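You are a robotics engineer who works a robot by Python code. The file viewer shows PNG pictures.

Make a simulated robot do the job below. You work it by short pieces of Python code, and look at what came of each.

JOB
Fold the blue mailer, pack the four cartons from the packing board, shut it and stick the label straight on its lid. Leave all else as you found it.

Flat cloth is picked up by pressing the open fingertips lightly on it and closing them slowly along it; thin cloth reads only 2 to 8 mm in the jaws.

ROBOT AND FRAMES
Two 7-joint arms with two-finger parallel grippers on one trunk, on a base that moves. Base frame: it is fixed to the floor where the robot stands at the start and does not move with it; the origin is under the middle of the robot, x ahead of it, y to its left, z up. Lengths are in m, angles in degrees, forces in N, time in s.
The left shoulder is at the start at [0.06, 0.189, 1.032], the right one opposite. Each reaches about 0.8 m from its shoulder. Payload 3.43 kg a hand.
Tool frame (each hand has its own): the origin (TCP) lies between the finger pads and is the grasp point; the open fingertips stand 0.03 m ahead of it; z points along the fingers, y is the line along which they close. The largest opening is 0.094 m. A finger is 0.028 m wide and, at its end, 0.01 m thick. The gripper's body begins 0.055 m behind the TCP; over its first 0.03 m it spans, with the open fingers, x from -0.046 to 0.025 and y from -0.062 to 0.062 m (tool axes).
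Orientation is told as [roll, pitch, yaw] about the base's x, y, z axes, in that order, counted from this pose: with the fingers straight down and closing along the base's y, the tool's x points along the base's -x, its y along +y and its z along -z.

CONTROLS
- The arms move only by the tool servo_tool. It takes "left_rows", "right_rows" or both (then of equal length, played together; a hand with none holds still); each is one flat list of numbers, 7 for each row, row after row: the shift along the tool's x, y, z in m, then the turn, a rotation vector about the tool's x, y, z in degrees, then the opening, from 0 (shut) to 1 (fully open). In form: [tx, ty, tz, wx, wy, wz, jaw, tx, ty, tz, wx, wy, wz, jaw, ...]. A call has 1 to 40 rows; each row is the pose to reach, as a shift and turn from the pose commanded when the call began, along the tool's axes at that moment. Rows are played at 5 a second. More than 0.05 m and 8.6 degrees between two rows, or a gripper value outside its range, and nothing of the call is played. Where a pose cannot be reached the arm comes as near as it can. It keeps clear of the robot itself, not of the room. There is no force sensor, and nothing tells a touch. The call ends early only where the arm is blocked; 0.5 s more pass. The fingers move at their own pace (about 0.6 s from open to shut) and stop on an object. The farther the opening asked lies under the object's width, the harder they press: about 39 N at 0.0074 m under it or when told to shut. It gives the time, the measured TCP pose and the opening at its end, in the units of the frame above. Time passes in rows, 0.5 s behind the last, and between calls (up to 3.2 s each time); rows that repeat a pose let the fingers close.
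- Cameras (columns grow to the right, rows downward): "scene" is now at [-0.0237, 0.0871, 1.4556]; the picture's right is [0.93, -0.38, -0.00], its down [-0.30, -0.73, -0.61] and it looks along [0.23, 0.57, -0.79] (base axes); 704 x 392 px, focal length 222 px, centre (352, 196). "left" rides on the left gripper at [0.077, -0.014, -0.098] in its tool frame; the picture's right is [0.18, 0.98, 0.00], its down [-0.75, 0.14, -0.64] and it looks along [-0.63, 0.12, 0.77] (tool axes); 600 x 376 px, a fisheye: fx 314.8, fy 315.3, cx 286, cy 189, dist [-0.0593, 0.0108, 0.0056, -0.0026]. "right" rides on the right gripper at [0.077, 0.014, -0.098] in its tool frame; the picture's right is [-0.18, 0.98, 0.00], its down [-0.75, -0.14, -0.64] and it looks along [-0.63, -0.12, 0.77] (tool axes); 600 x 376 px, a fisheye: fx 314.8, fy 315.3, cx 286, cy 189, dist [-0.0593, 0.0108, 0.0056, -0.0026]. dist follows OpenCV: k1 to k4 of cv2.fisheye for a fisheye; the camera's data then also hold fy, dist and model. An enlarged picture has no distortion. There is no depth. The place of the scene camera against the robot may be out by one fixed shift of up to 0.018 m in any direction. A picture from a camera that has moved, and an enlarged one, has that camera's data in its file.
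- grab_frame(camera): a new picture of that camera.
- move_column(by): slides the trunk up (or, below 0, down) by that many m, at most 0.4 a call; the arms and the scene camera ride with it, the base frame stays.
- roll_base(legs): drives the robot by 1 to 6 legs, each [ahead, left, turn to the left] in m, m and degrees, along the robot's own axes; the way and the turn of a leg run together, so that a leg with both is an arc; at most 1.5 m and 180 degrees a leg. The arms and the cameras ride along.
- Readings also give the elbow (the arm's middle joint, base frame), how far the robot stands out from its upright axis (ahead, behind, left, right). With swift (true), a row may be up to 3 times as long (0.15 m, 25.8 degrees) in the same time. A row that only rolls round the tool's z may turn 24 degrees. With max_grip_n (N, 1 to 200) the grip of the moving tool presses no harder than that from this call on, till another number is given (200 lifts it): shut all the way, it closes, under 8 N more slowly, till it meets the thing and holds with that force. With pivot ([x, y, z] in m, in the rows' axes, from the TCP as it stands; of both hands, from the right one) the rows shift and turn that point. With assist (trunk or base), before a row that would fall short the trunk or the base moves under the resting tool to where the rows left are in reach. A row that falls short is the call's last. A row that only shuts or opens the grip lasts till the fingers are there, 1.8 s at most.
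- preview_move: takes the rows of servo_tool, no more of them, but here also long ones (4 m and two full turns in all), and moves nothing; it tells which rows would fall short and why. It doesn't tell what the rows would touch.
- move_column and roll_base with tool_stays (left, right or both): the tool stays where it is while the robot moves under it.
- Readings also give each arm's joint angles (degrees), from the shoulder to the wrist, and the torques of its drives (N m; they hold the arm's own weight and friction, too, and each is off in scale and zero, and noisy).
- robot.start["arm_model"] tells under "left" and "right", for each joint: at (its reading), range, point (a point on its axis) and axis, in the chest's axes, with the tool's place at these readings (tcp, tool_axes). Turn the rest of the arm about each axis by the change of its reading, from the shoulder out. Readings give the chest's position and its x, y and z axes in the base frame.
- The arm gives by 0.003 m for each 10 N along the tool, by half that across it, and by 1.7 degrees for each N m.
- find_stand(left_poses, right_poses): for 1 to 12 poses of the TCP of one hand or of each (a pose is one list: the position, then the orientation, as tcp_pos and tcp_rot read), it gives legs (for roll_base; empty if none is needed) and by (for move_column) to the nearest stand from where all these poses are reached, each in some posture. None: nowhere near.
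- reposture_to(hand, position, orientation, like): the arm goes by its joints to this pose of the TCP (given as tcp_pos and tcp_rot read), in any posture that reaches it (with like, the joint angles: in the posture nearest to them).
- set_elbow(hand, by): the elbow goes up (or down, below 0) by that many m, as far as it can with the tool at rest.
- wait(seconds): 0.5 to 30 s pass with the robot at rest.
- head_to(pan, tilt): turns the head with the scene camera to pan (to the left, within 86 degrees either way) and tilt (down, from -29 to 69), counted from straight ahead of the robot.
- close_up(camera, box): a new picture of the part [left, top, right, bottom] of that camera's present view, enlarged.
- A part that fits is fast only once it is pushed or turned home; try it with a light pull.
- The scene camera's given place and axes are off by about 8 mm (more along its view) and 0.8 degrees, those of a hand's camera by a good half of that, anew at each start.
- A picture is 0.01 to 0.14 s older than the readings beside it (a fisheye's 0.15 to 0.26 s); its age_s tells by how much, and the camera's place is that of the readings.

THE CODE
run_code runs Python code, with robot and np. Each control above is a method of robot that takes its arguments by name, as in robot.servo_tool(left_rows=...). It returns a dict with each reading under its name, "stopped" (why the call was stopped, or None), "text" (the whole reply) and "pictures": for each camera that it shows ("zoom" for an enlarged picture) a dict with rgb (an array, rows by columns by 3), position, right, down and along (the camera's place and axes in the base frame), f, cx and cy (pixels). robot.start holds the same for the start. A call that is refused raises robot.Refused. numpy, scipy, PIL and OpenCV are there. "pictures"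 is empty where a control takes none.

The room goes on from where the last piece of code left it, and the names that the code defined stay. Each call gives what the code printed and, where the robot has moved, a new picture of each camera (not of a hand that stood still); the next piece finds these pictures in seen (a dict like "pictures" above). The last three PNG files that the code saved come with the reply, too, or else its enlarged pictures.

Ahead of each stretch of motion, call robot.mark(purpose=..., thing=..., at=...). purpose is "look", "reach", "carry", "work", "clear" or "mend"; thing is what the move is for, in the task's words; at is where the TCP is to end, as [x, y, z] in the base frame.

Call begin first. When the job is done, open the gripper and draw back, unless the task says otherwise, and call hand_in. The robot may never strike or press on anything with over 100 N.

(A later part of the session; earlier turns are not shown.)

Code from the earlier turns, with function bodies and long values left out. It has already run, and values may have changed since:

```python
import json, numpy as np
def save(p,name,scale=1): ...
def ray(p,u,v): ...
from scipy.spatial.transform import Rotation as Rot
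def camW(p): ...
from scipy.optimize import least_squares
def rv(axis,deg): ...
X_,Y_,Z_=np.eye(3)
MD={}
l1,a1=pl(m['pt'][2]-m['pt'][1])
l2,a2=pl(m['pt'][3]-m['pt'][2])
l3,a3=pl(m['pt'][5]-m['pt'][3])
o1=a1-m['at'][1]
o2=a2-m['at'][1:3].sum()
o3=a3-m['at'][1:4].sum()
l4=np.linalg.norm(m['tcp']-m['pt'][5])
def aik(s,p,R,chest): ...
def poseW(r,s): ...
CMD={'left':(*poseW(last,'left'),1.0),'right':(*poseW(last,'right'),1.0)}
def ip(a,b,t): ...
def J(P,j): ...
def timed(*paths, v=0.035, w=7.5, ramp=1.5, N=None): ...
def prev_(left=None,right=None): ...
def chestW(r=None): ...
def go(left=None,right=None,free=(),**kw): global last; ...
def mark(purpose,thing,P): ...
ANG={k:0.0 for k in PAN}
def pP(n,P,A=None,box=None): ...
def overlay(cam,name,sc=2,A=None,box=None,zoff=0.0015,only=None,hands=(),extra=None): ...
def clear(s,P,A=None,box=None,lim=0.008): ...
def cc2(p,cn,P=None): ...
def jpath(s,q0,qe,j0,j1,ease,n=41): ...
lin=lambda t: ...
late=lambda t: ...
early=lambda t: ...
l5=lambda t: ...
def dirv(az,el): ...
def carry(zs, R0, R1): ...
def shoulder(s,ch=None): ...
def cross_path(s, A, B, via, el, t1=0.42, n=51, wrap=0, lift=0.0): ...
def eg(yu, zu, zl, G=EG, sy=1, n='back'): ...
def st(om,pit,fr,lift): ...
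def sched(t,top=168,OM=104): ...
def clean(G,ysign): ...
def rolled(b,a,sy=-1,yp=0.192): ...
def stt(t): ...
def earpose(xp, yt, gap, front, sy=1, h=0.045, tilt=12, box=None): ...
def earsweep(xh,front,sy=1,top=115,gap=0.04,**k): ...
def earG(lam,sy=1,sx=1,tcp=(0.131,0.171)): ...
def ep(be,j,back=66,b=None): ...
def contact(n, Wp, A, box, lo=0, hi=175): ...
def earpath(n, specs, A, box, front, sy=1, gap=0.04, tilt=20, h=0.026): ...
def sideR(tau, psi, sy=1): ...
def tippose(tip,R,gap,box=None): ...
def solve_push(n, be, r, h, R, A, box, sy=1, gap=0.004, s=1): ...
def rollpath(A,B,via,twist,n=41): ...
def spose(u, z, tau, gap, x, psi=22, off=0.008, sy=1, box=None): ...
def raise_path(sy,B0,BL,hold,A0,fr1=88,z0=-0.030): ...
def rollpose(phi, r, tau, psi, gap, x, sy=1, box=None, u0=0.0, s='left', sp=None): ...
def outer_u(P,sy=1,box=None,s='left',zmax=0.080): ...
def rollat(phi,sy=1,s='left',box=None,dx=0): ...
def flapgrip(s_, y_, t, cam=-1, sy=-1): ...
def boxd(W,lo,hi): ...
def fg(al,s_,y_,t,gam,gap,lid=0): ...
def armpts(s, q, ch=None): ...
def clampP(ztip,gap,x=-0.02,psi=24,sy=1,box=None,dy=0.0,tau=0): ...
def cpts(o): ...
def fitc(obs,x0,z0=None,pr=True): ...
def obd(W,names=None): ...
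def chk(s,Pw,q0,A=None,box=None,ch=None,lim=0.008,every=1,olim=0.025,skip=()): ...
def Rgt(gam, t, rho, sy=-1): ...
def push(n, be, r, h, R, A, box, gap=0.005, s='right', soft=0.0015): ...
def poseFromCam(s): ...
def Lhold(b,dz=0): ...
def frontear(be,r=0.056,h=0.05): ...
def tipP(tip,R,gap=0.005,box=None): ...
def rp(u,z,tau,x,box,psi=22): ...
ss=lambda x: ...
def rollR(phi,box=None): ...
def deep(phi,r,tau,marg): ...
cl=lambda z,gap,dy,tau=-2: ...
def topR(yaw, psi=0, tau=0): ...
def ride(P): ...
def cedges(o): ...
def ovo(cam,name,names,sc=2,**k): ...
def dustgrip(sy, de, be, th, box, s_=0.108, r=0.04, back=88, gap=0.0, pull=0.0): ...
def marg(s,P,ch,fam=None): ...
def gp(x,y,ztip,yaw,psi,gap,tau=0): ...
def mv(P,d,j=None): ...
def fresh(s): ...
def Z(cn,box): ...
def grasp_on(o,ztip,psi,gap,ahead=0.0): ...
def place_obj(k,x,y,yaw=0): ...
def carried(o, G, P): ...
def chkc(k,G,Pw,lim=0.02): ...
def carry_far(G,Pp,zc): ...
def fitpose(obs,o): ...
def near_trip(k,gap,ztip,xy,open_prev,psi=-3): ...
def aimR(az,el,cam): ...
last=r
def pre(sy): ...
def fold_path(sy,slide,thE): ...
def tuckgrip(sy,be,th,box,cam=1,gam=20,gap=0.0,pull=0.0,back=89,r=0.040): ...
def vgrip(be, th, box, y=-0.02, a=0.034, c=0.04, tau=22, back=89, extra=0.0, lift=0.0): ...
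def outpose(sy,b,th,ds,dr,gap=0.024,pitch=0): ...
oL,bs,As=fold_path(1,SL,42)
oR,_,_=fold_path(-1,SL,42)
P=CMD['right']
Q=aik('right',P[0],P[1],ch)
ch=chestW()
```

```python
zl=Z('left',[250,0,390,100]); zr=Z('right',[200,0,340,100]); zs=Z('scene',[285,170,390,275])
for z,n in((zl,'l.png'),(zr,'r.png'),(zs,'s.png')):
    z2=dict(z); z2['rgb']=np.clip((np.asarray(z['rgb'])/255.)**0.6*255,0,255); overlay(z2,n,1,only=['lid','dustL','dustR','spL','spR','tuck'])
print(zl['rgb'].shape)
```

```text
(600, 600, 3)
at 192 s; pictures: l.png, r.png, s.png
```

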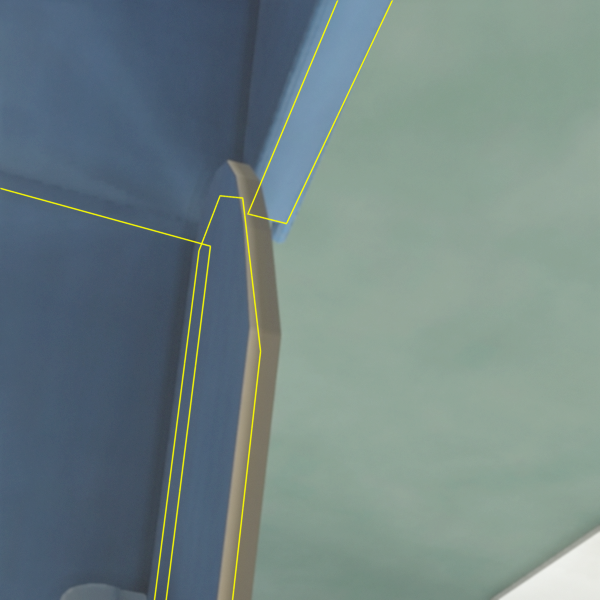

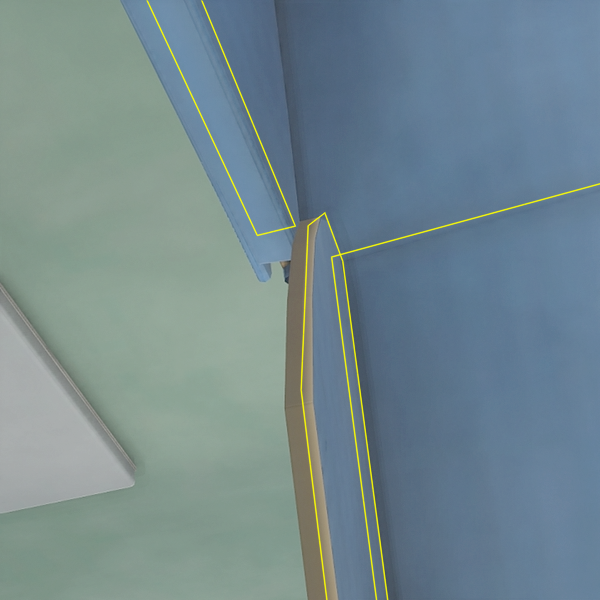

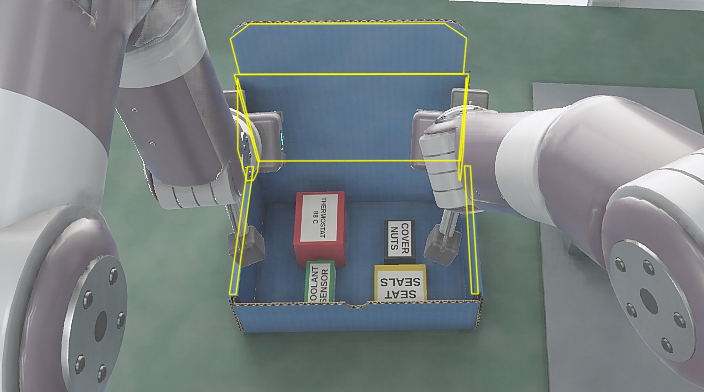

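```python
B31=bs[31]; XE=0.553
def boxat(u): return (B31[0]+B31[1][:,0]*(XE-B31[0][0])*u,B31[1])
def forkR(th,box,de,r=0.040,gap=0.010,inw=0.002,s_=0.108):
    P0=dustgrip(-1,40,94,th,box,back=89); P=dustgrip(-1,de,94,th,box,back=89,gap=gap)
    piv=np.array([0.008,0,-0.004]); p=P0[0]+P0[1]@piv-P[1]@piv
    d=dustgrip(-1,40,94,th,box,back=89,r=r,s_=s_)[0]-P0[0]
    n=P[1][:,1]*np.sign(P[1][1,1])
    return (p+d+n*inw,P[1],gap/0.094)
th0=As[31]['lid']; bk0=As[31]['back']
p1L=[];p1R=[];A1=[];b1=[]
for u in np.linspace(0,1,17):
    th=th0+(19.5-th0)*u; bk=bk0+(89-bk0)*ss(u*1.5); b=boxat(u)
    p1L.append(dustgrip(1,40,94,th,b,back=bk)); p1R.append(dustgrip(-1,40,94,th,b,back=bk)); A1.append(dict(ANG,back=bk,lid=th)); b1.append(b)
print(p1L[0][0]-CMD['left'][0],p1R[0][0]-CMD['right'][0])
BE=boxat(1)
p2L=[];p2R=[];A2=[]
for u in np.linspace(0,1,17):
    th=19.5+(42-19.5)*u; de=40-27*u
    p2L.append(dustgrip(1,40,94,th,BE,back=89)); p2R.append(forkR(th,BE,de,inw=0.002*min(1,u*4))); A2.append(dict(ANG,back=89,lid=th))
chk('left',p1L+p2L,last['left_joint angles'],A1+A2,b1+[BE]*17,lim=0.012,every=3,skip=('red','green','black','yellow'))
chk('right',p1R+p2R,last['right_joint angles'],A1+A2,b1+[BE]*17,lim=0.012,every=3,skip=('red','green','black','yellow'));
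```

```text
[0. 0. 0.] [0. 0. 0.]
reach 34 of 34
0 [0.567 0.013 1.048] 0.0 [-4, 39, 14, 121, 9, -36, -1] f+/lid:8.4 f+/dustL:-1.5 f-/lid:7.7 f-/dustL:-1.5 
3 [0.566 0.013 1.045] 0.0 [-4, 31, 30, 113, 9, -39, -1] f+/lid:8.4 f+/dustL:-1.5 f-/lid:7.7 f-/dustL:-1.5 
6 [0.563 0.013 1.042] 0.0 [-5, 25, 44, 105, 9, -43, 0] f+/lid:8.4 f+/dustL:-1.5 f-/lid:7.7 f-/dustL:-1.5 
9 [0.562 0.013 1.039] 0.0 [-5, 21, 54, 99, 9, -46, 0] f+/lid:8.4 f+/dustL:-1.5 f-/lid:7.7 f-/dustL:-1.5 
12 [0.561 0.013 1.035] 0.0 [-5, 18, 61, 94, 9, -49, 0] f+/lid:8.4 f+/dustL:-1.5 f-/lid:7.7 f-/dustL:-1.5 
15 [0.562 0.013 1.032] 0.0 [-5, 16, 68, 90, 9, -52, 0] f+/lid:8.4 f+/dustL:-1.5 f-/lid:7.7 f-/dustL:-1.5 
18 [0.56  0.013 1.029] 0.0 [-5, 18, 69, 89, 8, -56, 1] f+/lid:8.4 f+/dustL:-1.5 f-/lid:7.7 f-/dustL:-1.5 
21 [0.553 0.013 1.023] 0.0 [-5, 24, 65, 92, 8, -66, 2] f+/lid:8.4 f+/dustL:-1.5 f-/lid:7.7 f-/dustL:-1.5 
24 [0.548 0.013 1.017] 0.0 [-6, 32, 61, 95, 8, -76, 3] f+/lid:8.4 f+/dustL:-1.5 f-/lid:7.7 f-/dustL:-1.5 
27 [0.542 0.013 1.011] 0.0 [-6, 31, 70, 87, 8, -80, 3] f+/lid:8.4 f+/dustL:-1.5 f-/lid:7.7 f-/dustL:-1.5 
30 [0.537 0.013 1.004] 0.0 [-6, 32, 78, 79, 9, -85, 4] f+/lid:8.4 f+/dustL:-1.5 f-/lid:7.7 f-/dustL:-1.5 
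33 [0.533 0.013 0.997] 0.0 [-6, 34, 83, 71, 9, -89, 4] f+/lid:8.4 f+/dustL:-1.5 f-/lid:7.7 f-/dustL:-1.5 
reach 34 of 34
0 [ 0.566 -0.205  1.048] 0.0 [-27, 0, 89, 54, -95, 20, 119] f+/lid:7.7 f+/dustR:-1.5 f-/lid:8.4 f-/dustR:-1.5 
3 [ 0.564 -0.205  1.045] 0.0 [-27, 2, 87, 59, -111, 23, 136] f+/lid:7.7 f+/dustR:-1.5 f-/lid:8.4 f-/dustR:-1.5 
6 [ 0.562 -0.205  1.042] 0.0 [-28, 4, 84, 63, -123, 28, 149] f+/lid:7.7 f+/dustR:-1.5 f-/lid:8.4 f-/dustR:-1.5 
9 [ 0.56  -0.205  1.039] 0.0 [-29, 7, 82, 67, -131, 33, 158] f+/lid:7.7 f+/dustR:-1.5 f-/lid:8.4 f-/dustR:-1.5 
12 [ 0.56  -0.205  1.035] 0.0 [-30, 9, 83, 66, -134, 38, 162] f+/lid:7.7 f+/dustR:-1.5 f-/lid:8.4 f-/dustR:-1.5 
15 [ 0.56  -0.205  1.032] 0.0 [-30, 8, 88, 62, -135, 40, 163] f+/lid:7.7 f+/dustR:-1.5 f-/lid:8.4 f-/dustR:-1.5 
18 [ 0.558 -0.205  1.029] 0.11 [-30, 10, 85, 64, -136, 42, 166] f+/lid:7.7 f+/dustR:4.0 f-/lid:9.8 f-/dustR:3.0 
21 [ 0.553 -0.203  1.023] 0.11 [-31, 10, 88, 63, -136, 42, 166] f+/lid:8.9 f+/dustR:5.5 f-/lid:10.5 f-/dustR:1.5 
24 [ 0.547 -0.203  1.016] 0.11 [-31, 9, 90, 61, -136, 41, 166] f+/lid:10.5 f+/dustR:5.5 f-/dustR:1.5 
27 [ 0.543 -0.203  1.009] 0.11 [-31, 11, 88, 63, -137, 41, 168] f+/dustR:5.5 f-/dustR:1.5 
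30 [ 0.538 -0.203  1.001] 0.11 [-31, 10, 90, 61, -137, 40, 168] f+/dustR:5.5 f-/dustR:1.5 
33 [ 0.534 -0.203  0.993] 0.11 [-31, 10, 92, 59, -137, 40, 168] f+/dustR:5.5 f-/dustR:1.5 body/tuck:6.0
at 192 s; pictures: none, as the robot has not moved
```

```python
a,b=timed(p1L,p1R,v=0.008,w=3.2,ramp=1.2); print(len(a))
r=prev_(a,b)
if 'short' not in r['text'] or 'no row' in r['text'].lower():
    mark('work','lid of the blue mailer',a[-1])
    ok=go(a,b)
    BOX=b1[-1]; ANG=A1[-1]
    zl=Z('left',[250,0,390,100]); zr=Z('right',[200,0,340,100]); zs=Z('scene',[285,170,390,275])
    for z,n in((zl,'l.png'),(zr,'r.png'),(zs,'s.png')):
        z2=dict(z); z2['rgb']=np.clip((np.asarray(z['rgb'])/255.)**0.6*255,0,255); overlay(z2,n,1,only=['lid','dustL','dustR','spL','spR','tuck','front'])
```

```text
7
preview: every row is in reach
t 193.3 rows 7 chest [ 0.0601 -0.158   1.275  -0.5   ]
left at [0.5618 0.0112 1.0306] err mm [ 0.  -1.6 -0.3] deg [ 0.1 -0.2  0.5] gap 0.0066 q [-5.4, 47.4, 20.2, 121.7, 8.1, -67.9, 2.9] tq [-2.18, -11.62, -6.29, -1.35, -1.02, -0.86, -0.09]
right at [ 0.5587 -0.2062  1.0319] err mm [-1.8 -0.9  1. ] deg [ 0.3 -0.4 -0.4] gap 0.0065 q [-30.3, 4.6, 95.7, 55.1, -132.4, 39.9, 161.0] tq [-1.35, -8.1, -5.88, -2.49, -0.67, -0.03, 0.01]
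at 193 s; pictures: scene, right, left, l.png, r.png, s.png
```

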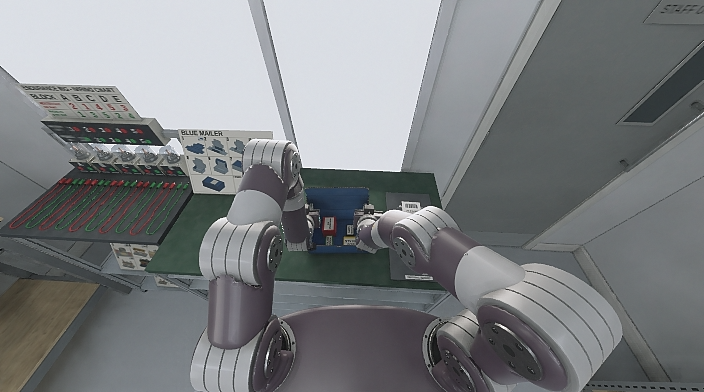

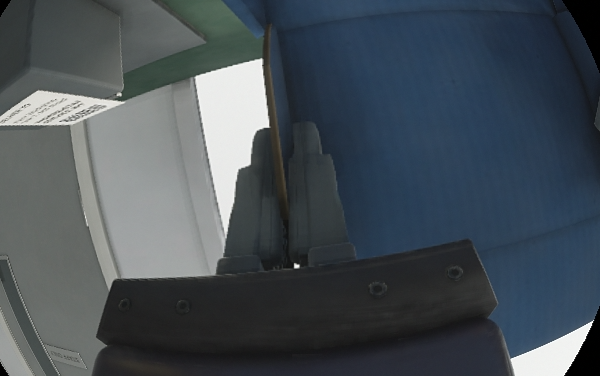

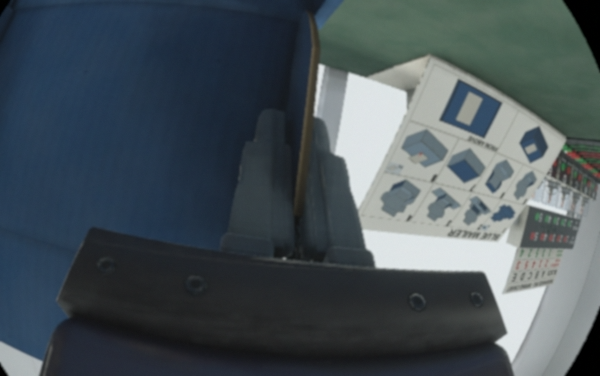

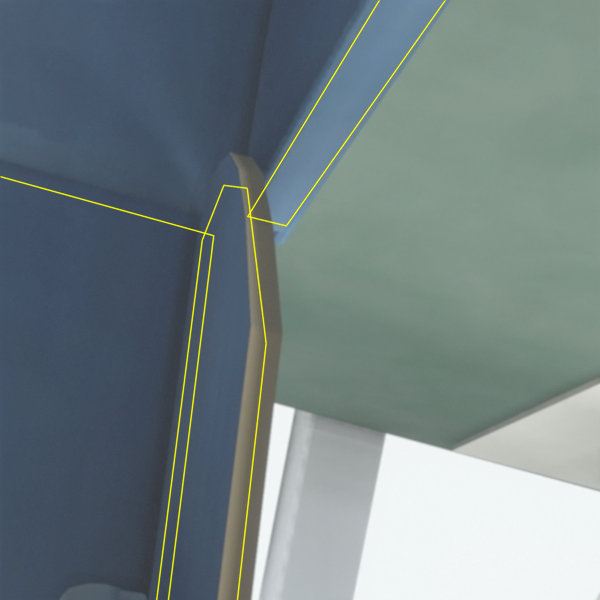

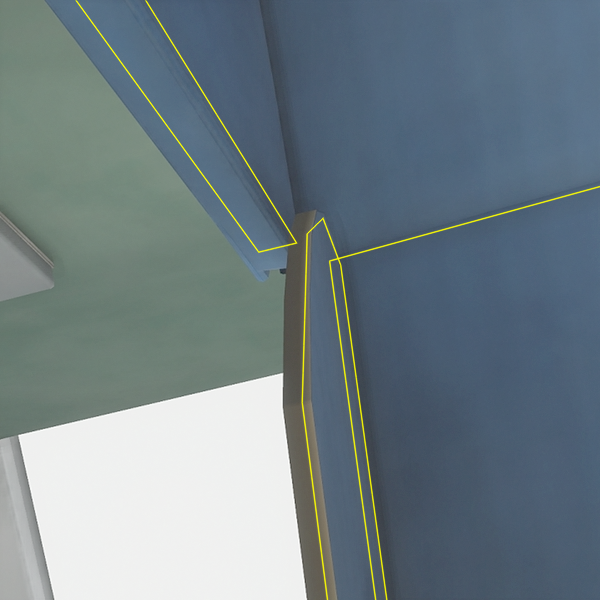

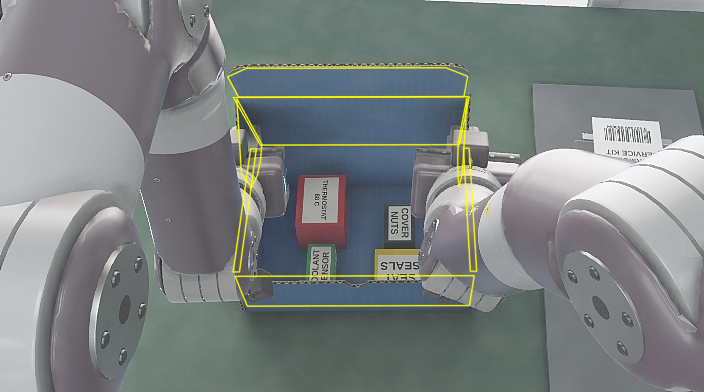

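```python
p2L=[];p2R=[];A2=[]
for u in np.linspace(0,1,17):
    th=19.5+(41-19.5)*u; pit=59.5-4*ss(u*2.2); de=pit-th
    p2L.append(dustgrip(1,40,94,th,BE,back=89)); p2R.append(forkR(th,BE,de,inw=0.002*min(1,u*4),r=0.040+0.002*u)); A2.append(dict(ANG,back=89,lid=th))
chk('right',p2R,last['right_joint angles'],A2,BE,lim=0.012,every=4,skip=('red','green','black','yellow'))
a,b=timed(p2L,p2R,v=0.008,w=3.2,ramp=1.2); 
a=[CMD['left']]+a; b=[J(CMD['right'],0.010/0.094)]+b; print(len(a))
r=prev_(a,b)
if 'every row is in reach' in r['text']:
    mark('work','lid of the blue mailer',a[-1])
    ok=go(a,b)
    ANG=A2[-1]
    zl=Z('left',[250,0,390,100]); zr=Z('right',[200,0,340,100]); zs=Z('scene',[285,170,390,275])
    for z,n in((zl,'l.png'),(zr,'r.png'),(zs,'s.png')):
        z2=dict(z); z2['rgb']=np.clip((np.asarray(z['rgb'])/255.)**0.6*255,0,255); overlay(z2,n,1,only=['lid','dustL','dustR','spL','spR','tuck','front'])
```

```text
reach 17 of 17
0 [ 0.56  -0.205  1.031] 0.11 [-30, 8, 90, 60, -135, 41, 163] f+/lid:7.4 f+/dustR:3.5 f-/lid:9.7 f-/dustR:3.5 
4 [ 0.553 -0.203  1.023] 0.11 [-30, 10, 87, 63, -136, 40, 165] f+/lid:9.7 f+/dustR:5.5 f-/lid:11.3 f-/dustR:1.5 
8 [ 0.546 -0.203  1.014] 0.11 [-31, 9, 89, 62, -136, 39, 165] f+/dustR:5.5 f-/dustR:1.5 
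12 [ 0.539 -0.203  1.004] 0.11 [-31, 10, 90, 62, -137, 40, 168] f+/dustR:5.5 f-/dustR:1.5 
16 [ 0.534 -0.203  0.994] 0.11 [-31, 10, 94, 58, -137, 40, 168] f+/dustR:5.5 f-/dustR:1.5 body/tuck:9.9 
9
preview: every row is in reach
t 195.5 rows 9 chest [ 0.0604 -0.1597  1.2755 -0.5   ]
left at [0.5348 0.0122 0.9999] err mm [ 0.9 -0.7  1.6] deg [ 0.1 -0.4  0.4] gap 0.0066 q [-6.7, 63.3, 33.6, 107.8, 9.8, -104.8, 6.7] tq [-0.76, -10.9, -4.14, 0.76, -0.7, -0.5, 0.02]
right at [ 0.5334 -0.2025  0.9938] err mm [-0.4  0.5 -0.3] deg [ 0.1  0.2 -0.2] gap 0.0106 q [-31.6, 13.3, 87.6, 63.8, -138.6, 42.1, 170.9] tq [-0.81, -10.15, -6.31, -2.62, -0.5, 0.95, -0.09]
at 196 s; pictures: scene, right, left, l.png, r.png, s.png
```

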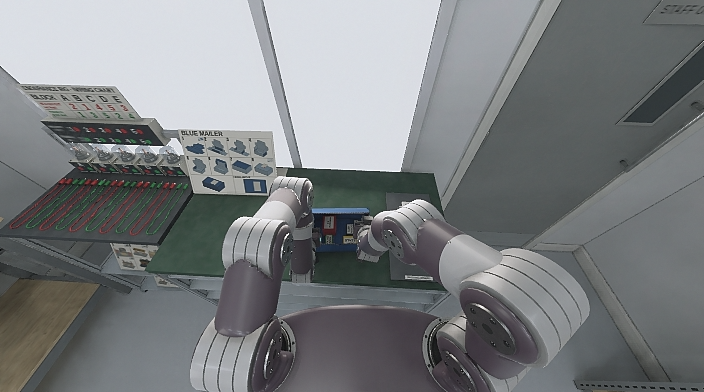

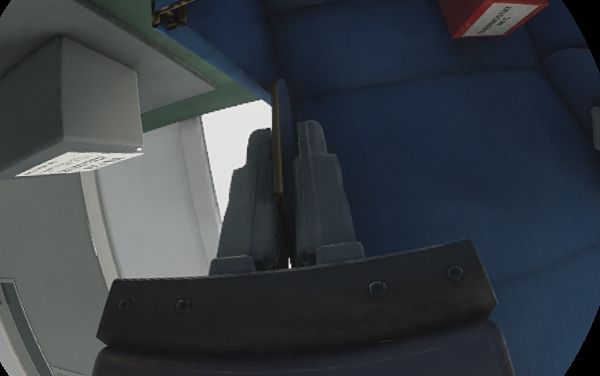

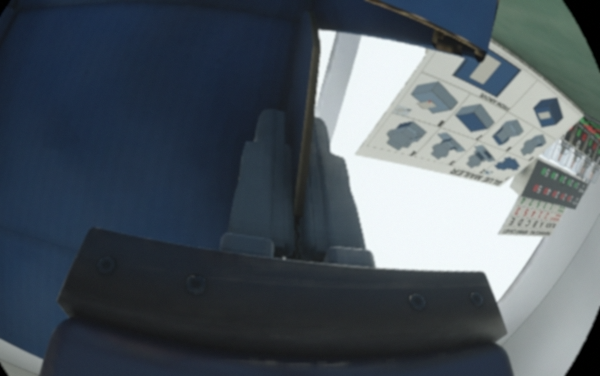

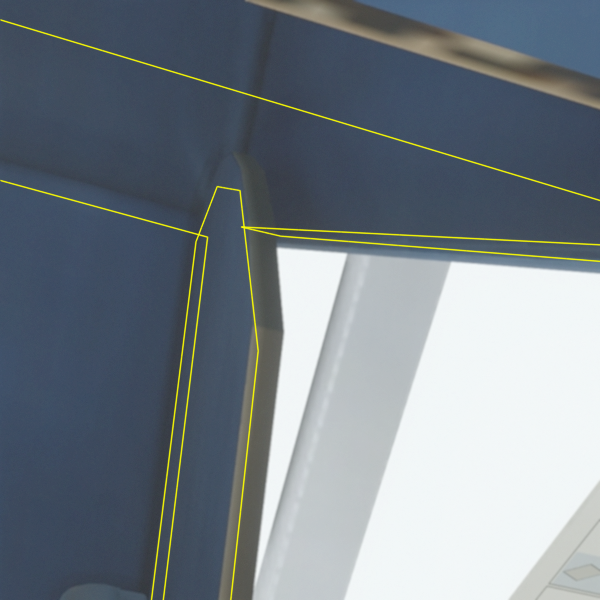

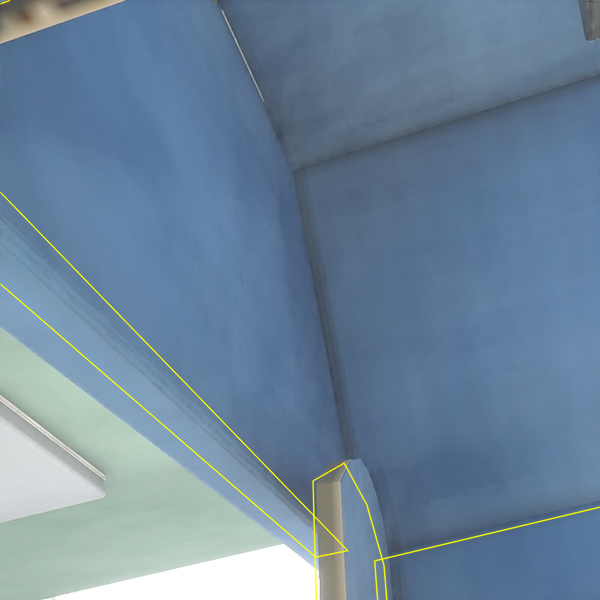

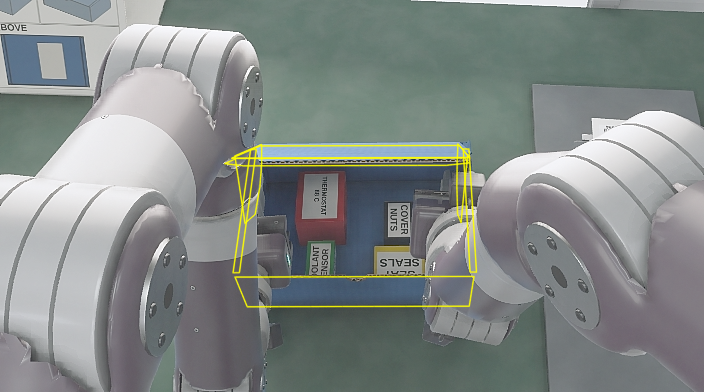

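```python
zs=Z('scene',[310,195,390,265]); save(zs,'s.png',1.6)
cl=Z('left',[0,0,600,376]); cr=Z('right',[0,0,600,376])
for z,n in((cl,'l.png'),(cr,'r.png')):
    z2=dict(z); z2['rgb']=np.clip((np.asarray(z['rgb'])/255.)**0.6*255,0,255); overlay(z2,n,1.6 if False else 2,only=['lid','dustL','dustR','spL','spR','tuck','front','back'])
print(zs['rgb'].shape,cl['rgb'].shape)
```

```text
(392, 704, 3) (600, 600, 3)
at 196 s; pictures: s.png, l.png, r.png
```

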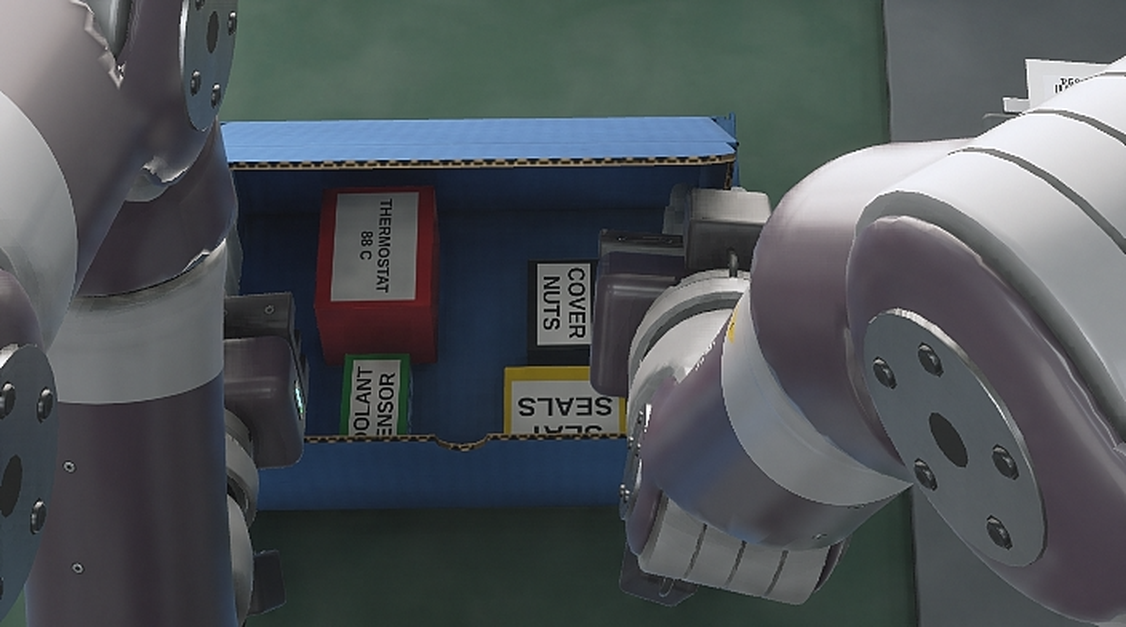

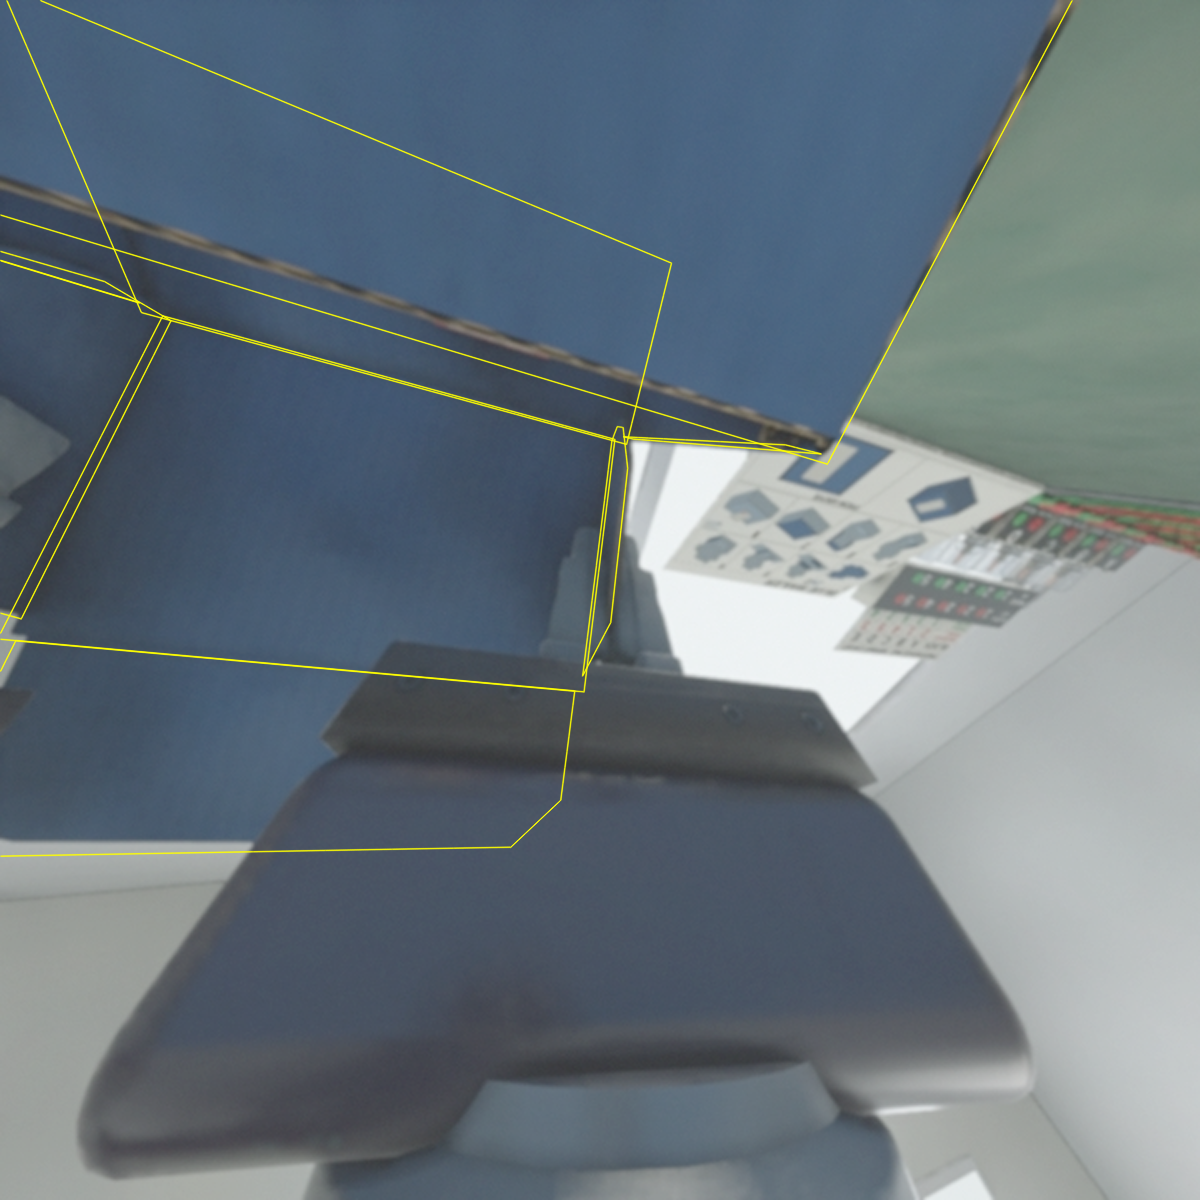

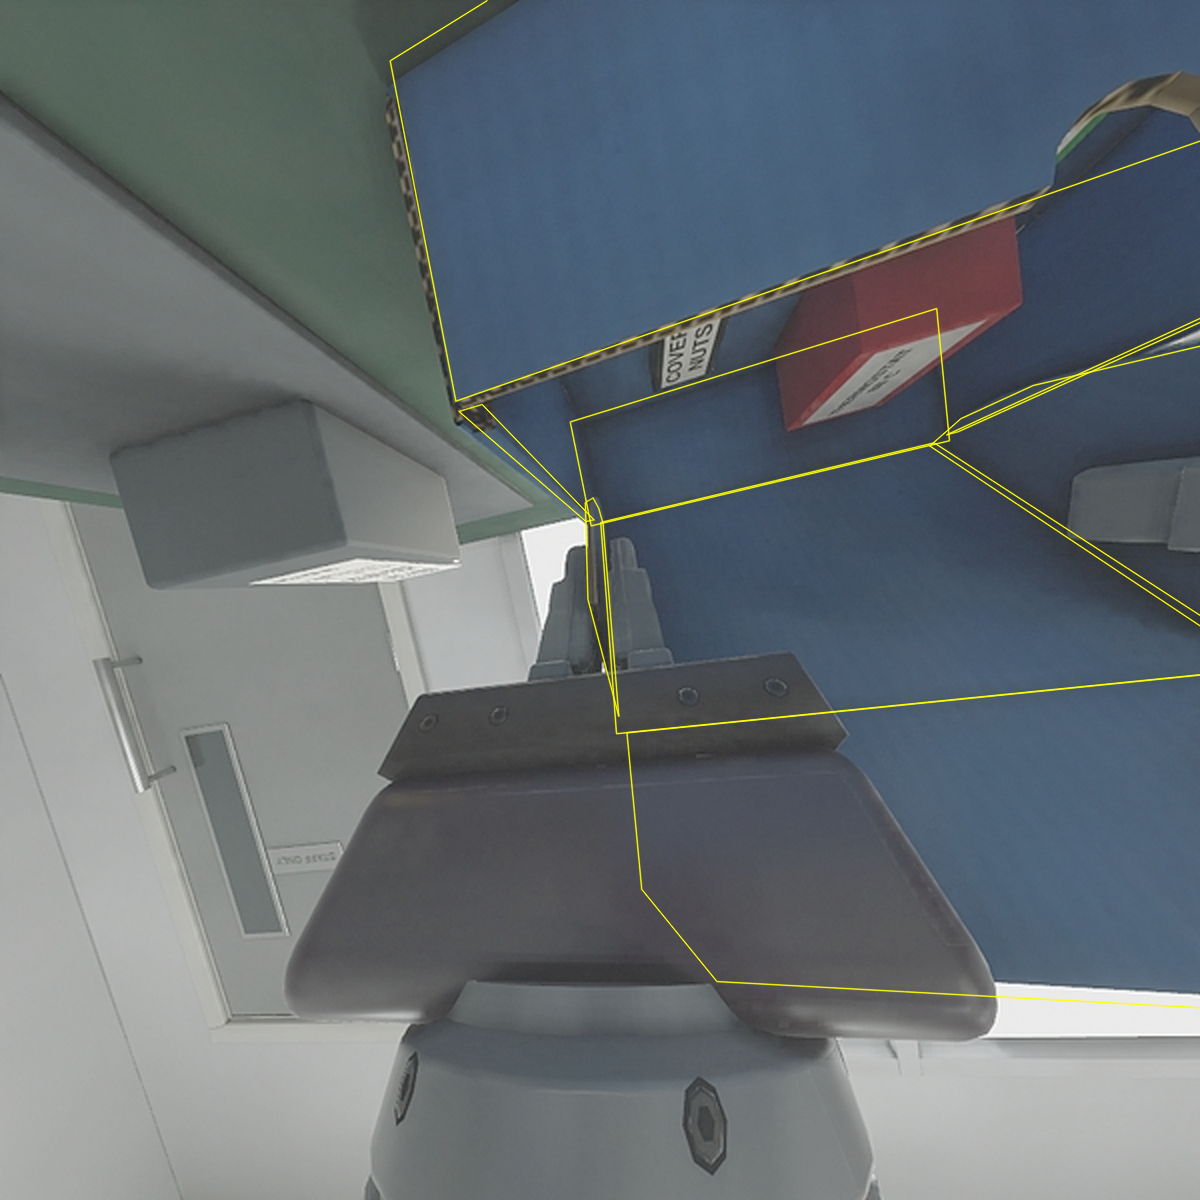

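```python
def fitl(obs,free=(),dof='xyw',setit=True,pri=10):
    # obs: (cam,scale,u,v,panel,P) point, or (cam,scale,u,v,panel,P1,P2) point on the line P1-P2
    global BOX
    ax={'x':0,'y':1,'z':2,'r':3,'p':4,'w':5}; idx=[ax[c] for c in dof]
    def un(x):
        d=np.zeros(6); d[idx]=x[:len(idx)]; A=dict(ANG)
        for n,a in zip(free,x[len(idx):]): A[n]=ANG[n]+a
        return (BOX[0]+d[:3]*1e-3,Rot.from_rotvec(np.radians(d[3:])).as_matrix()@BOX[1]),A
    f3=lambda P:[P[0],P[1],P[2] if len(P)>2 else 0.0]
    def res(x,each=False):
        b,A=un(x); o=[]
        for ob in obs:
            cam,sc,u,v,n=ob[:5]; oo,d=ray(cam,u/sc,v/sc); X=pP(n,f3(ob[5]),A,b)
            if len(ob)==6: o.append(((X-oo)-d*((X-oo)@d))*1e3)
            else:
                e=pP(n,f3(ob[6]),A,b)-X; m=np.cross(e,d); o.append(np.array([(X-oo)@m/np.linalg.norm(m)*1e3]))
        return o if each else np.r_[np.concatenate(o),x/pri]
    s=least_squares(res,np.zeros(len(idx)+len(free)),loss='soft_l1',f_scale=1.5); b,A=un(s.x)
    e=np.array([np.linalg.norm(k) if len(k)>1 else k[0] for k in res(s.x,True)])
    print('box',b[0],'rpy',Rot.from_matrix(b[1]).as_euler('xyz',degrees=True).round(1),{n:round(A[n],1) for n in free},'res mm',e.round(1))
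    if setit: BOX=b; ANG=dict(A) if False else None
    if setit: globals()['ANG']=A
    return b,A
FT=((-0.157,-0.1,0),(-0.157,0.1,0)); FB=((-0.0788,-0.1,-0.001),(-0.0788,0.1,-0.001)); LH=((0.159,-0.1,-0.0015),(0.159,0.1,-0.0015)); TT=((0.3837,-0.08,0),(0.3837,0.08,0)); LC=((0.3121,-0.1,0),(0.3121,0.1,0))
obs=[(zs,1.6,462,438.5,'front',(-0.157,0,0)),(zs,1.6,310,439,'front',*FT),(zs,1.6,622,436,'front',*FT),
 (zs,1.6,262,511,'front',*FB),(zs,1.6,618,506,'front',*FB),(zs,1.6,228,123,'lid',*LH),(zs,1.6,713,117,'lid',(0.159,-0.1118,-0.0015)),
 (zs,1.6,240,166,'tuck',*TT),(zs,1.6,660,162,'tuck',*TT),(zs,1.6,736,157,'tuck',(0.3638,-0.1069,0)),
 (cr,2,459,412,'front',(-0.157,-0.1198,0)),(cr,2,1030,203,'front',*FT),(cr,2,392,92,'front',(-0.0788,-0.1198,0)),(cr,2,1190,992,'tuck',*TT),(cr,2,1010,984,'tuck',*TT),
 (cl,2,830,447,'front',(-0.157,0.1198,0)),(cl,2,10,187,'front',*FT),(cl,2,15,840,'tuck',*TT),(cl,2,245,841,'tuck',*TT)]
_b,_A=fitl(obs,('back','lid','tuck','front'),'xyw',setit=False)
_b,_A=fitl(obs,('back','lid','tuck','front'),'xywzrp',setit=False)
```

```text
Traceback (most recent call last):
  File "code150", line 31, in <module>
    _b,_A=fitl(obs,('back','lid','tuck','front'),'xyw',setit=False)
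          ~~~~^^^^^^^^^^^^^^^^^^^^^^^^^^^^^^^^^^^^^^^^^^^^^^^^^^^^^
  File "code150", line 19, in fitl
    s=least_squares(res,np.zeros(len(idx)+len(free)),loss='soft_l1',f_scale=1.5); b,A=un(s.x)
  File "code150", line 12, in res
    b,A=un(x); o=[]
        ~~^^^
  File "code150", line 7, in un
    d=np.zeros(6); d[idx]=x[:len(idx)]; A=dict(ANG)
                                               ^^^
NameError: cannot access free variable 'ANG' where it is not associated with a value in enclosing scope
at 196 s; pictures: none, as the robot has not moved
```

```python
def fitl(obs,free=(),dof='xyw',setit=True,pri=10):
    global BOX,ANG
    ax={'x':0,'y':1,'z':2,'r':3,'p':4,'w':5}; idx=[ax[c] for c in dof]
    def un(x):
        d=np.zeros(6); d[idx]=x[:len(idx)]; A=dict(ANG)
        for n,a in zip(free,x[len(idx):]): A[n]=ANG[n]+a
        return (BOX[0]+d[:3]*1e-3,Rot.from_rotvec(np.radians(d[3:])).as_matrix()@BOX[1]),A
    f3=lambda P:[P[0],P[1],P[2] if len(P)>2 else 0.0]
    def res(x,each=False):
        b,A=un(x); o=[]
        for ob in obs:
            cam,sc,u,v,n=ob[:5]; oo,d=ray(cam,u/sc,v/sc); X=pP(n,f3(ob[5]),A,b)
            if len(ob)==6: o.append(((X-oo)-d*((X-oo)@d))*1e3)
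            else:
                e=pP(n,f3(ob[6]),A,b)-X; m=np.cross(e,d); o.append(np.array([(X-oo)@m/np.linalg.norm(m)*1e3]))
        return o if each else np.r_[np.concatenate(o),x/pri]
    s=least_squares(res,np.zeros(len(idx)+len(free)),loss='soft_l1',f_scale=1.5); b,A=un(s.x)
    e=np.array([np.linalg.norm(k) if len(k)>1 else k[0] for k in res(s.x,True)])
    print('box',b[0],'rpy',Rot.from_matrix(b[1]).as_euler('xyz',degrees=True).round(1),{n:round(float(A[n]),1) for n in free},'res mm',e.round(1))
    if setit: BOX=b; ANG=A
    return b,A
_b,_A=fitl(obs,('back','lid','tuck','front'),'xyw',setit=False)
_b,_A=fitl(obs,('back','lid','tuck','front'),'xywzrp',setit=False)
```

```text
box [ 0.5566 -0.0979  0.861 ] rpy [0.  0.  0.4] {'back': 91.7, 'lid': 40.7, 'tuck': -9.5, 'front': 85.8} res mm [ 0.4  0.4 -0.2  0.1  0.  -0.7  2.1 -0.7 -1.2  0.8  1.6  0.1  0.5 -0.8 -0.3  1.6 -1.7 -0.7 -0.5]
box [ 0.557  -0.0985  0.8597] rpy [-0.3  0.4  0.2] {'back': 92.0, 'lid': 38.5, 'tuck': -2.1, 'front': 85.5} res mm [ 0.4  0.2 -0.2 -0.   0.1  0.   1.6  0.1 -0.3  0.7  1.6  0.4  0.2  0.2  0.4  1.3 -0.8 -0.7 -0.2]
at 196 s; pictures: none, as the robot has not moved
```

```python
ANG=dict(ANG,tuck=-1.5)
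_b,_A=fitl(obs,('back','lid','front'),'xywz',setit=True)
def afk(s,q,chest):
    sg=1 if s=='left' else -1; q=np.radians(np.array(q,float)); A=sg*q[0]
    t1=q[1]+np.radians(o1); t2=q[1]+q[2]+np.radians(o2); ph=q[1]+q[2]+q[3]
    r=l1*np.sin(t1)+l2*np.sin(t2)+l3*np.sin(ph+np.radians(o3)); wz=l1*np.cos(t1)+l2*np.cos(t2)+l3*np.cos(ph+np.radians(o3))
    hh=np.array([np.cos(A),np.sin(A),0]); n=np.array([-np.sin(A),np.cos(A),0]); f=np.sin(ph)*hh+np.cos(ph)*Z_; g=np.cross(n,f)
    t5=-sg*q[4]; z=np.cos(q[5])*f+np.sin(q[5])*(np.cos(t5)*g+np.sin(t5)*n); n6=np.cos(t5)*n+np.sin(t5)*np.cross(f,n)
    t7=-q[6]*(1 if s=='left' else -1); y=rv(z,np.degrees(t7))@n6; R=np.stack([np.cross(y,z),y,z],1)
    w=np.array([0.0591,sg*0.189,0])+r*hh+wz*Z_; Rc=rv(Z_,chest[3])
    return (np.array(chest[:3])+Rc@(w+l4*z),Rc@R)
ch=chestW()
for s in('left','right'):
    F=afk(s,last[s+'_joint angles'],ch); M=poseW(last,s); print(s,(F[0]-M[0]).round(4),np.degrees(Rot.from_matrix(F[1]@M[1].T).as_rotvec()).round(1))
TH=ANG['lid']; BKw=ANG['back']
for cam in(1,-1):
  for gam in(20,10):
    print(cam,gam,[(be,th,marg('right',tuckgrip(-1,be,th,BOX,cam=cam,gam=gam,back=BKw),ch,-1)) for be,th in((0,TH),(45,TH+5),(88,TH+12))])
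```

```text
box [ 0.5572 -0.098   0.8596] rpy [0.  0.  0.3] {'back': 91.8, 'lid': 38.1, 'front': 86.0} res mm [ 0.6  0.1 -0.3  0.   0.1 -0.3  1.9  0.  -0.4  0.2  1.9  0.7  0.8 -0.3  0.2  1.5 -0.5 -0.6 -0.3]
left [ 0.0007 -0.0017 -0.0005] [-0.  -0.1 -0.3]
right [-0.     -0.0021  0.0013] [ 0.  -0.1 -0.3]
1 20 [(0, np.float64(38.12997465910019), (27, [-83, -74, 144])), (45, np.float64(43.12997465910019), (26, [-76, -89, 94])), (88, np.float64(50.12997465910019), (13, [-78, -102, 60]))]
1 10 [(0, np.float64(38.12997465910019), (24, [-91, -82, 148])), (45, np.float64(43.12997465910019), (25, [-87, -89, 102])), (88, np.float64(50.12997465910019), (17, [-87, -97, 61]))]
-1 20 [(0, np.float64(38.12997465910019), (41, [-86, -73, -27])), (45, np.float64(43.12997465910019), (26, [-76, -89, -86])), (88, np.float64(50.12997465910019), (13, [-78, -102, -120]))]
-1 10 [(0, np.float64(38.12997465910019), (32, [-91, -82, -30])), (45, np.float64(43.12997465910019), (25, [-87, -89, -78])), (88, np.float64(50.12997465910019), (17, [-87, -97, -119]))]
at 196 s; pictures: none, as the robot has not moved
```

```python
from scipy.interpolate import PchipInterpolator, CubicSpline
SK=('red','green','black','yellow')
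ANG=dict(ANG,dustR=88.0,dustL=91.0)
R0=CMD['right']; ny=R0[1][:,1]*np.sign(R0[1][1,1])
Ra=(R0[0]-0.004*ny,R0[1],0.026/0.094)
Rb=(Ra[0]-0.075*R0[1][:,2],rv(Y_,5)@R0[1],0.026/0.094)
G=tuckgrip(-1,ANG['tuck'],TH,BOX,cam=1,gam=20,back=BKw,gap=0.032); Gp=tuckgrip(-1,ANG['tuck'],TH,BOX,cam=1,gam=20,back=BKw,gap=0.036,pull=0.068)
def bestq(s,P,ch,fam,phi=None):
    Q=aik(s,P[0],P[1],ch); Q=Q[np.sign(Q[:,5])==fam]
    if phi is None: m=np.minimum(Q-MD[s]['lo'],MD[s]['hi']-Q).min(1); return Q[m.argmax()]
    return Q[np.abs(Q[:,1:4].sum(1)-phi).argmin()]
for P,f in((Rb,1),(Gp,-1),(G,-1)):
    Q=aik('right',P[0],P[1],ch); Q=Q[np.sign(Q[:,5])==f]; print(P[0].round(3),P[1][:,2].round(2),'phi',Q[:,1:4].sum(1).min().round(),Q[:,1:4].sum(1).max().round(),Q[0].round(),Q[-1].round())
```

```text
[ 0.473 -0.205  1.037] [ 0.76 -0.02 -0.65] phi 162.0 168.0 [ -37.  -11.   94.   79. -128.   37.  164.] [ -37.   -2.   82.   88. -133.   41.  172.]
[ 0.497 -0.248  1.107] [ 0.21  0.94 -0.27] phi 150.0 172.0 [  15.   11.   86.   53. -100.  -78.  171.] [ 15.  49.  12. 110. -95. -75. 148.]
[ 0.511 -0.184  1.088] [ 0.21  0.94 -0.27] phi 150.0 174.0 [  4.  14.  89.  47. -91. -73. 171.] [  4.  57.   5. 112. -84. -74. 146.]
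at 196 s; pictures: none, as the robot has not moved
```

```python
q0=np.array(last['right_joint angles'])
qb=bestq('right',Rb,ch,1,164); q2=bestq('right',Gp,ch,-1,158); qg=bestq('right',G,ch,-1,160)
print(qb.round(),q2.round(),qg.round())
for qm in([-10,-5,92,70,-105,0,150],[-8,-5,90,66,-105,0,150],[-5,-8,90,70,-105,0,150],[-10,-12,90,76,-105,0,150]):
    F=afk('right',qm,ch); print(qm,F[0].round(3),F[1][:,2].round(2),F[1][:,0].round(2),clear('right',J(F,0.3),lim=0.04))
```

```text
[ -37.   -8.   90.   82. -130.   38.  167.] [ 15.  20.  67.  71. -99. -77. 162.] [  4.  25.  65.  70. -88. -73. 161.]
[-10, -5, 92, 70, -105, 0, 150] [ 0.477 -0.289  0.984] [ 0.39  0.06 -0.92] [-0.76  0.59 -0.28] 
[-8, -5, 90, 66, -105, 0, 150] [ 0.523 -0.296  1.014] [ 0.48  0.06 -0.87] [-0.71  0.62 -0.34] body/tuck:39.0
[-5, -8, 90, 70, -105, 0, 150] [ 0.51  -0.318  1.017] [ 0.47  0.04 -0.88] [-0.68  0.66 -0.33] 
[-10, -12, 90, 76, -105, 0, 150] [ 0.482 -0.288  1.018] [ 0.43  0.07 -0.9 ] [-0.74  0.59 -0.31]
at 196 s; pictures: none, as the robot has not moved
```

```python
def smooth(P,k=3,it=2):
    P=list(P)
    for _ in range(it):
        Q=[P[0]]
        for i in range(1,len(P)-1):
            w=min(k,i,len(P)-1-i); S=P[i-w:i+w+1]
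            Q.append((np.mean([s[0] for s in S],0),Rot.from_matrix([s[1] for s in S]).mean().as_matrix(),float(np.mean([s[2] for s in S]))))
        P=Q+[P[-1]]
    return P
def jpath(s,qs,ch,jaws,n=40):
    qs=np.array(qs,float); t=np.r_[0,np.cumsum(np.abs(np.diff(qs,axis=0)).max(1))]; f=PchipInterpolator(t,qs)
    return [J(afk(s,f(x),ch),float(np.interp(x,t,jaws))) for x in np.linspace(0,t[-1],n)]
qm=np.array([-8,-9,90,74,-105,0,148]); qx=np.array([-24,-11,90,79,-118,24,158])
mid=jpath('right',[qb,qx,qm,q2],ch,[0.28,0.3,0.34,0.38],40)
full=[ip(Ra,Rb,t) for t in np.linspace(0,1,12)[:-1]]+mid+[ip(Gp,G,t) for t in np.linspace(0,1,12)[1:]]
full=smooth(full,2,2)
pth=[ip(R0,Ra,0.7),Ra]+timed(full,v=0.032,w=7.5,ramp=1.5)
print(len(pth))
chk('right',pth,q0,ANG,BOX,lim=0.012,every=1,skip=SK)
r=prev_(None,pth)
```

```text
24
reach 24 of 24
0 [ 0.534 -0.206  0.994] 0.23 [-31, 12, 90, 62, -139, 42, 170] f+/dustR:11.9 f-/dustR:1.1 body/tuck:10.9 
1 [ 0.534 -0.207  0.994] 0.28 [-31, 12, 90, 62, -139, 42, 170] f-/dustR:4.8 body/tuck:11.0 
2 [ 0.525 -0.207  1.   ] 0.28 [-32, 9, 91, 64, -138, 41, 170] f-/dustR:4.8 
3 [ 0.5   -0.206  1.018] 0.28 [-34, 0, 92, 72, -134, 39, 169] f-/dustR:4.8 
4 [ 0.481 -0.217  1.034] 0.28 [-35, -6, 88, 82, -130, 37, 167] f+/dustR:8.7 
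5 [ 0.483 -0.241  1.034] 0.29 [-30, -8, 87, 83, -126, 31, 165] f+/dustR:10.9 
6 [ 0.487 -0.263  1.031] 0.3 [-25, -9, 87, 82, -123, 25, 163]  
7 [ 0.488 -0.281  1.024] 0.31 [-20, -6, 84, 83, -124, 20, 165]  
8 [ 0.488 -0.294  1.017] 0.32 [-15, -7, 85, 80, -122, 12, 164]  
9 [ 0.486 -0.299  1.011] 0.33 [-10, -8, 88, 76, -121, 4, 164]  
10 [ 0.482 -0.298  1.006] 0.34 [-7, -10, 92, 72, -119, -4, 163]  
11 [ 0.478 -0.294  1.003] 0.35 [-3, -9, 92, 71, -110, -11, 155]  
12 [ 0.476 -0.289  1.005] 0.35 [0, -5, 88, 74, -101, -18, 147]  
13 [ 0.476 -0.284  1.009] 0.35 [3, -4, 87, 73, -101, -25, 148]  
14 [ 0.478 -0.278  1.017] 0.36 [5, -1, 85, 72, -101, -32, 149]  
15 [ 0.481 -0.273  1.028] 0.36 [8, 1, 84, 71, -101, -39, 150]  
16 [ 0.485 -0.268  1.04 ] 0.36 [10, 4, 82, 71, -100, -46, 152]  
17 [ 0.488 -0.264  1.054] 0.37 [12, 6, 80, 70, -100, -53, 154]  
18 [ 0.492 -0.259  1.069] 0.37 [13, 10, 77, 69, -100, -60, 156]  
19 [ 0.494 -0.255  1.084] 0.37 [14, 13, 75, 68, -100, -67, 159]  
20 [ 0.497 -0.248  1.097] 0.38 [14, 16, 73, 67, -99, -73, 162]  
21 [ 0.502 -0.223  1.099] 0.37 [11, 20, 69, 69, -95, -75, 163]  
22 [ 0.509 -0.194  1.091] 0.35 [6, 22, 70, 66, -90, -73, 163]  
23 [ 0.511 -0.184  1.088] 0.34 [4, 23, 70, 66, -89, -73, 163]  
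preview: every row is in reach
at 196 s; pictures: scene
```

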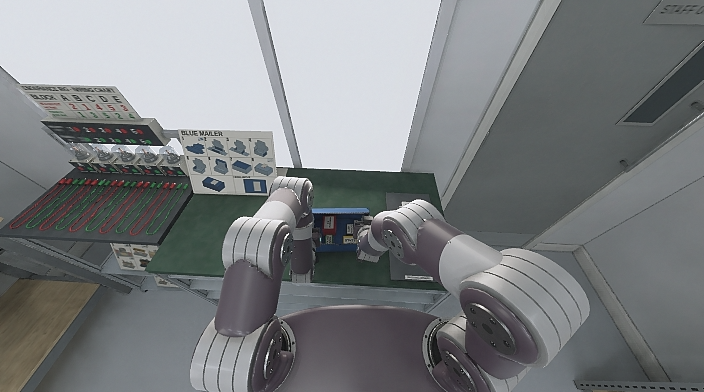

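```python
mark('reach','tuck flap of the blue mailer',G)
ok=go(None,pth)
cr=camW(robot.grab_frame(camera='right')['pictures']['right']); cr=cc2(cr,'right',fresh('right'))
z2=dict(cr); z2['rgb']=np.clip((np.asarray(cr['rgb'])/255.)**0.7*255,0,255); overlay(z2,'r.png',2,zoff=0,only=['lid','dustL','dustR','spL','spR','tuck','front','back'])
zs=Z('scene',[310,195,390,265]); overlay(zs,'s.png',1.6,zoff=0,only=['lid','dustR','spR','tuck','front'])
```

```text
t 201.4 rows 24 chest [ 0.0604 -0.1608  1.2754 -0.5   ]
right at [ 0.5121 -0.1819  1.0878] err mm [ 1.2  2.4 -0.6] deg [ 0.2  0.2 -0.3] gap 0.0316 q [3.9, 17.8, 80.5, 55.4, -89.6, -72.6, 167.3] tq [0.0, -10.18, -5.78, -2.2, 0.3, -1.08, -0.03]
at 201 s; pictures: scene, right, r.png, s.png
```

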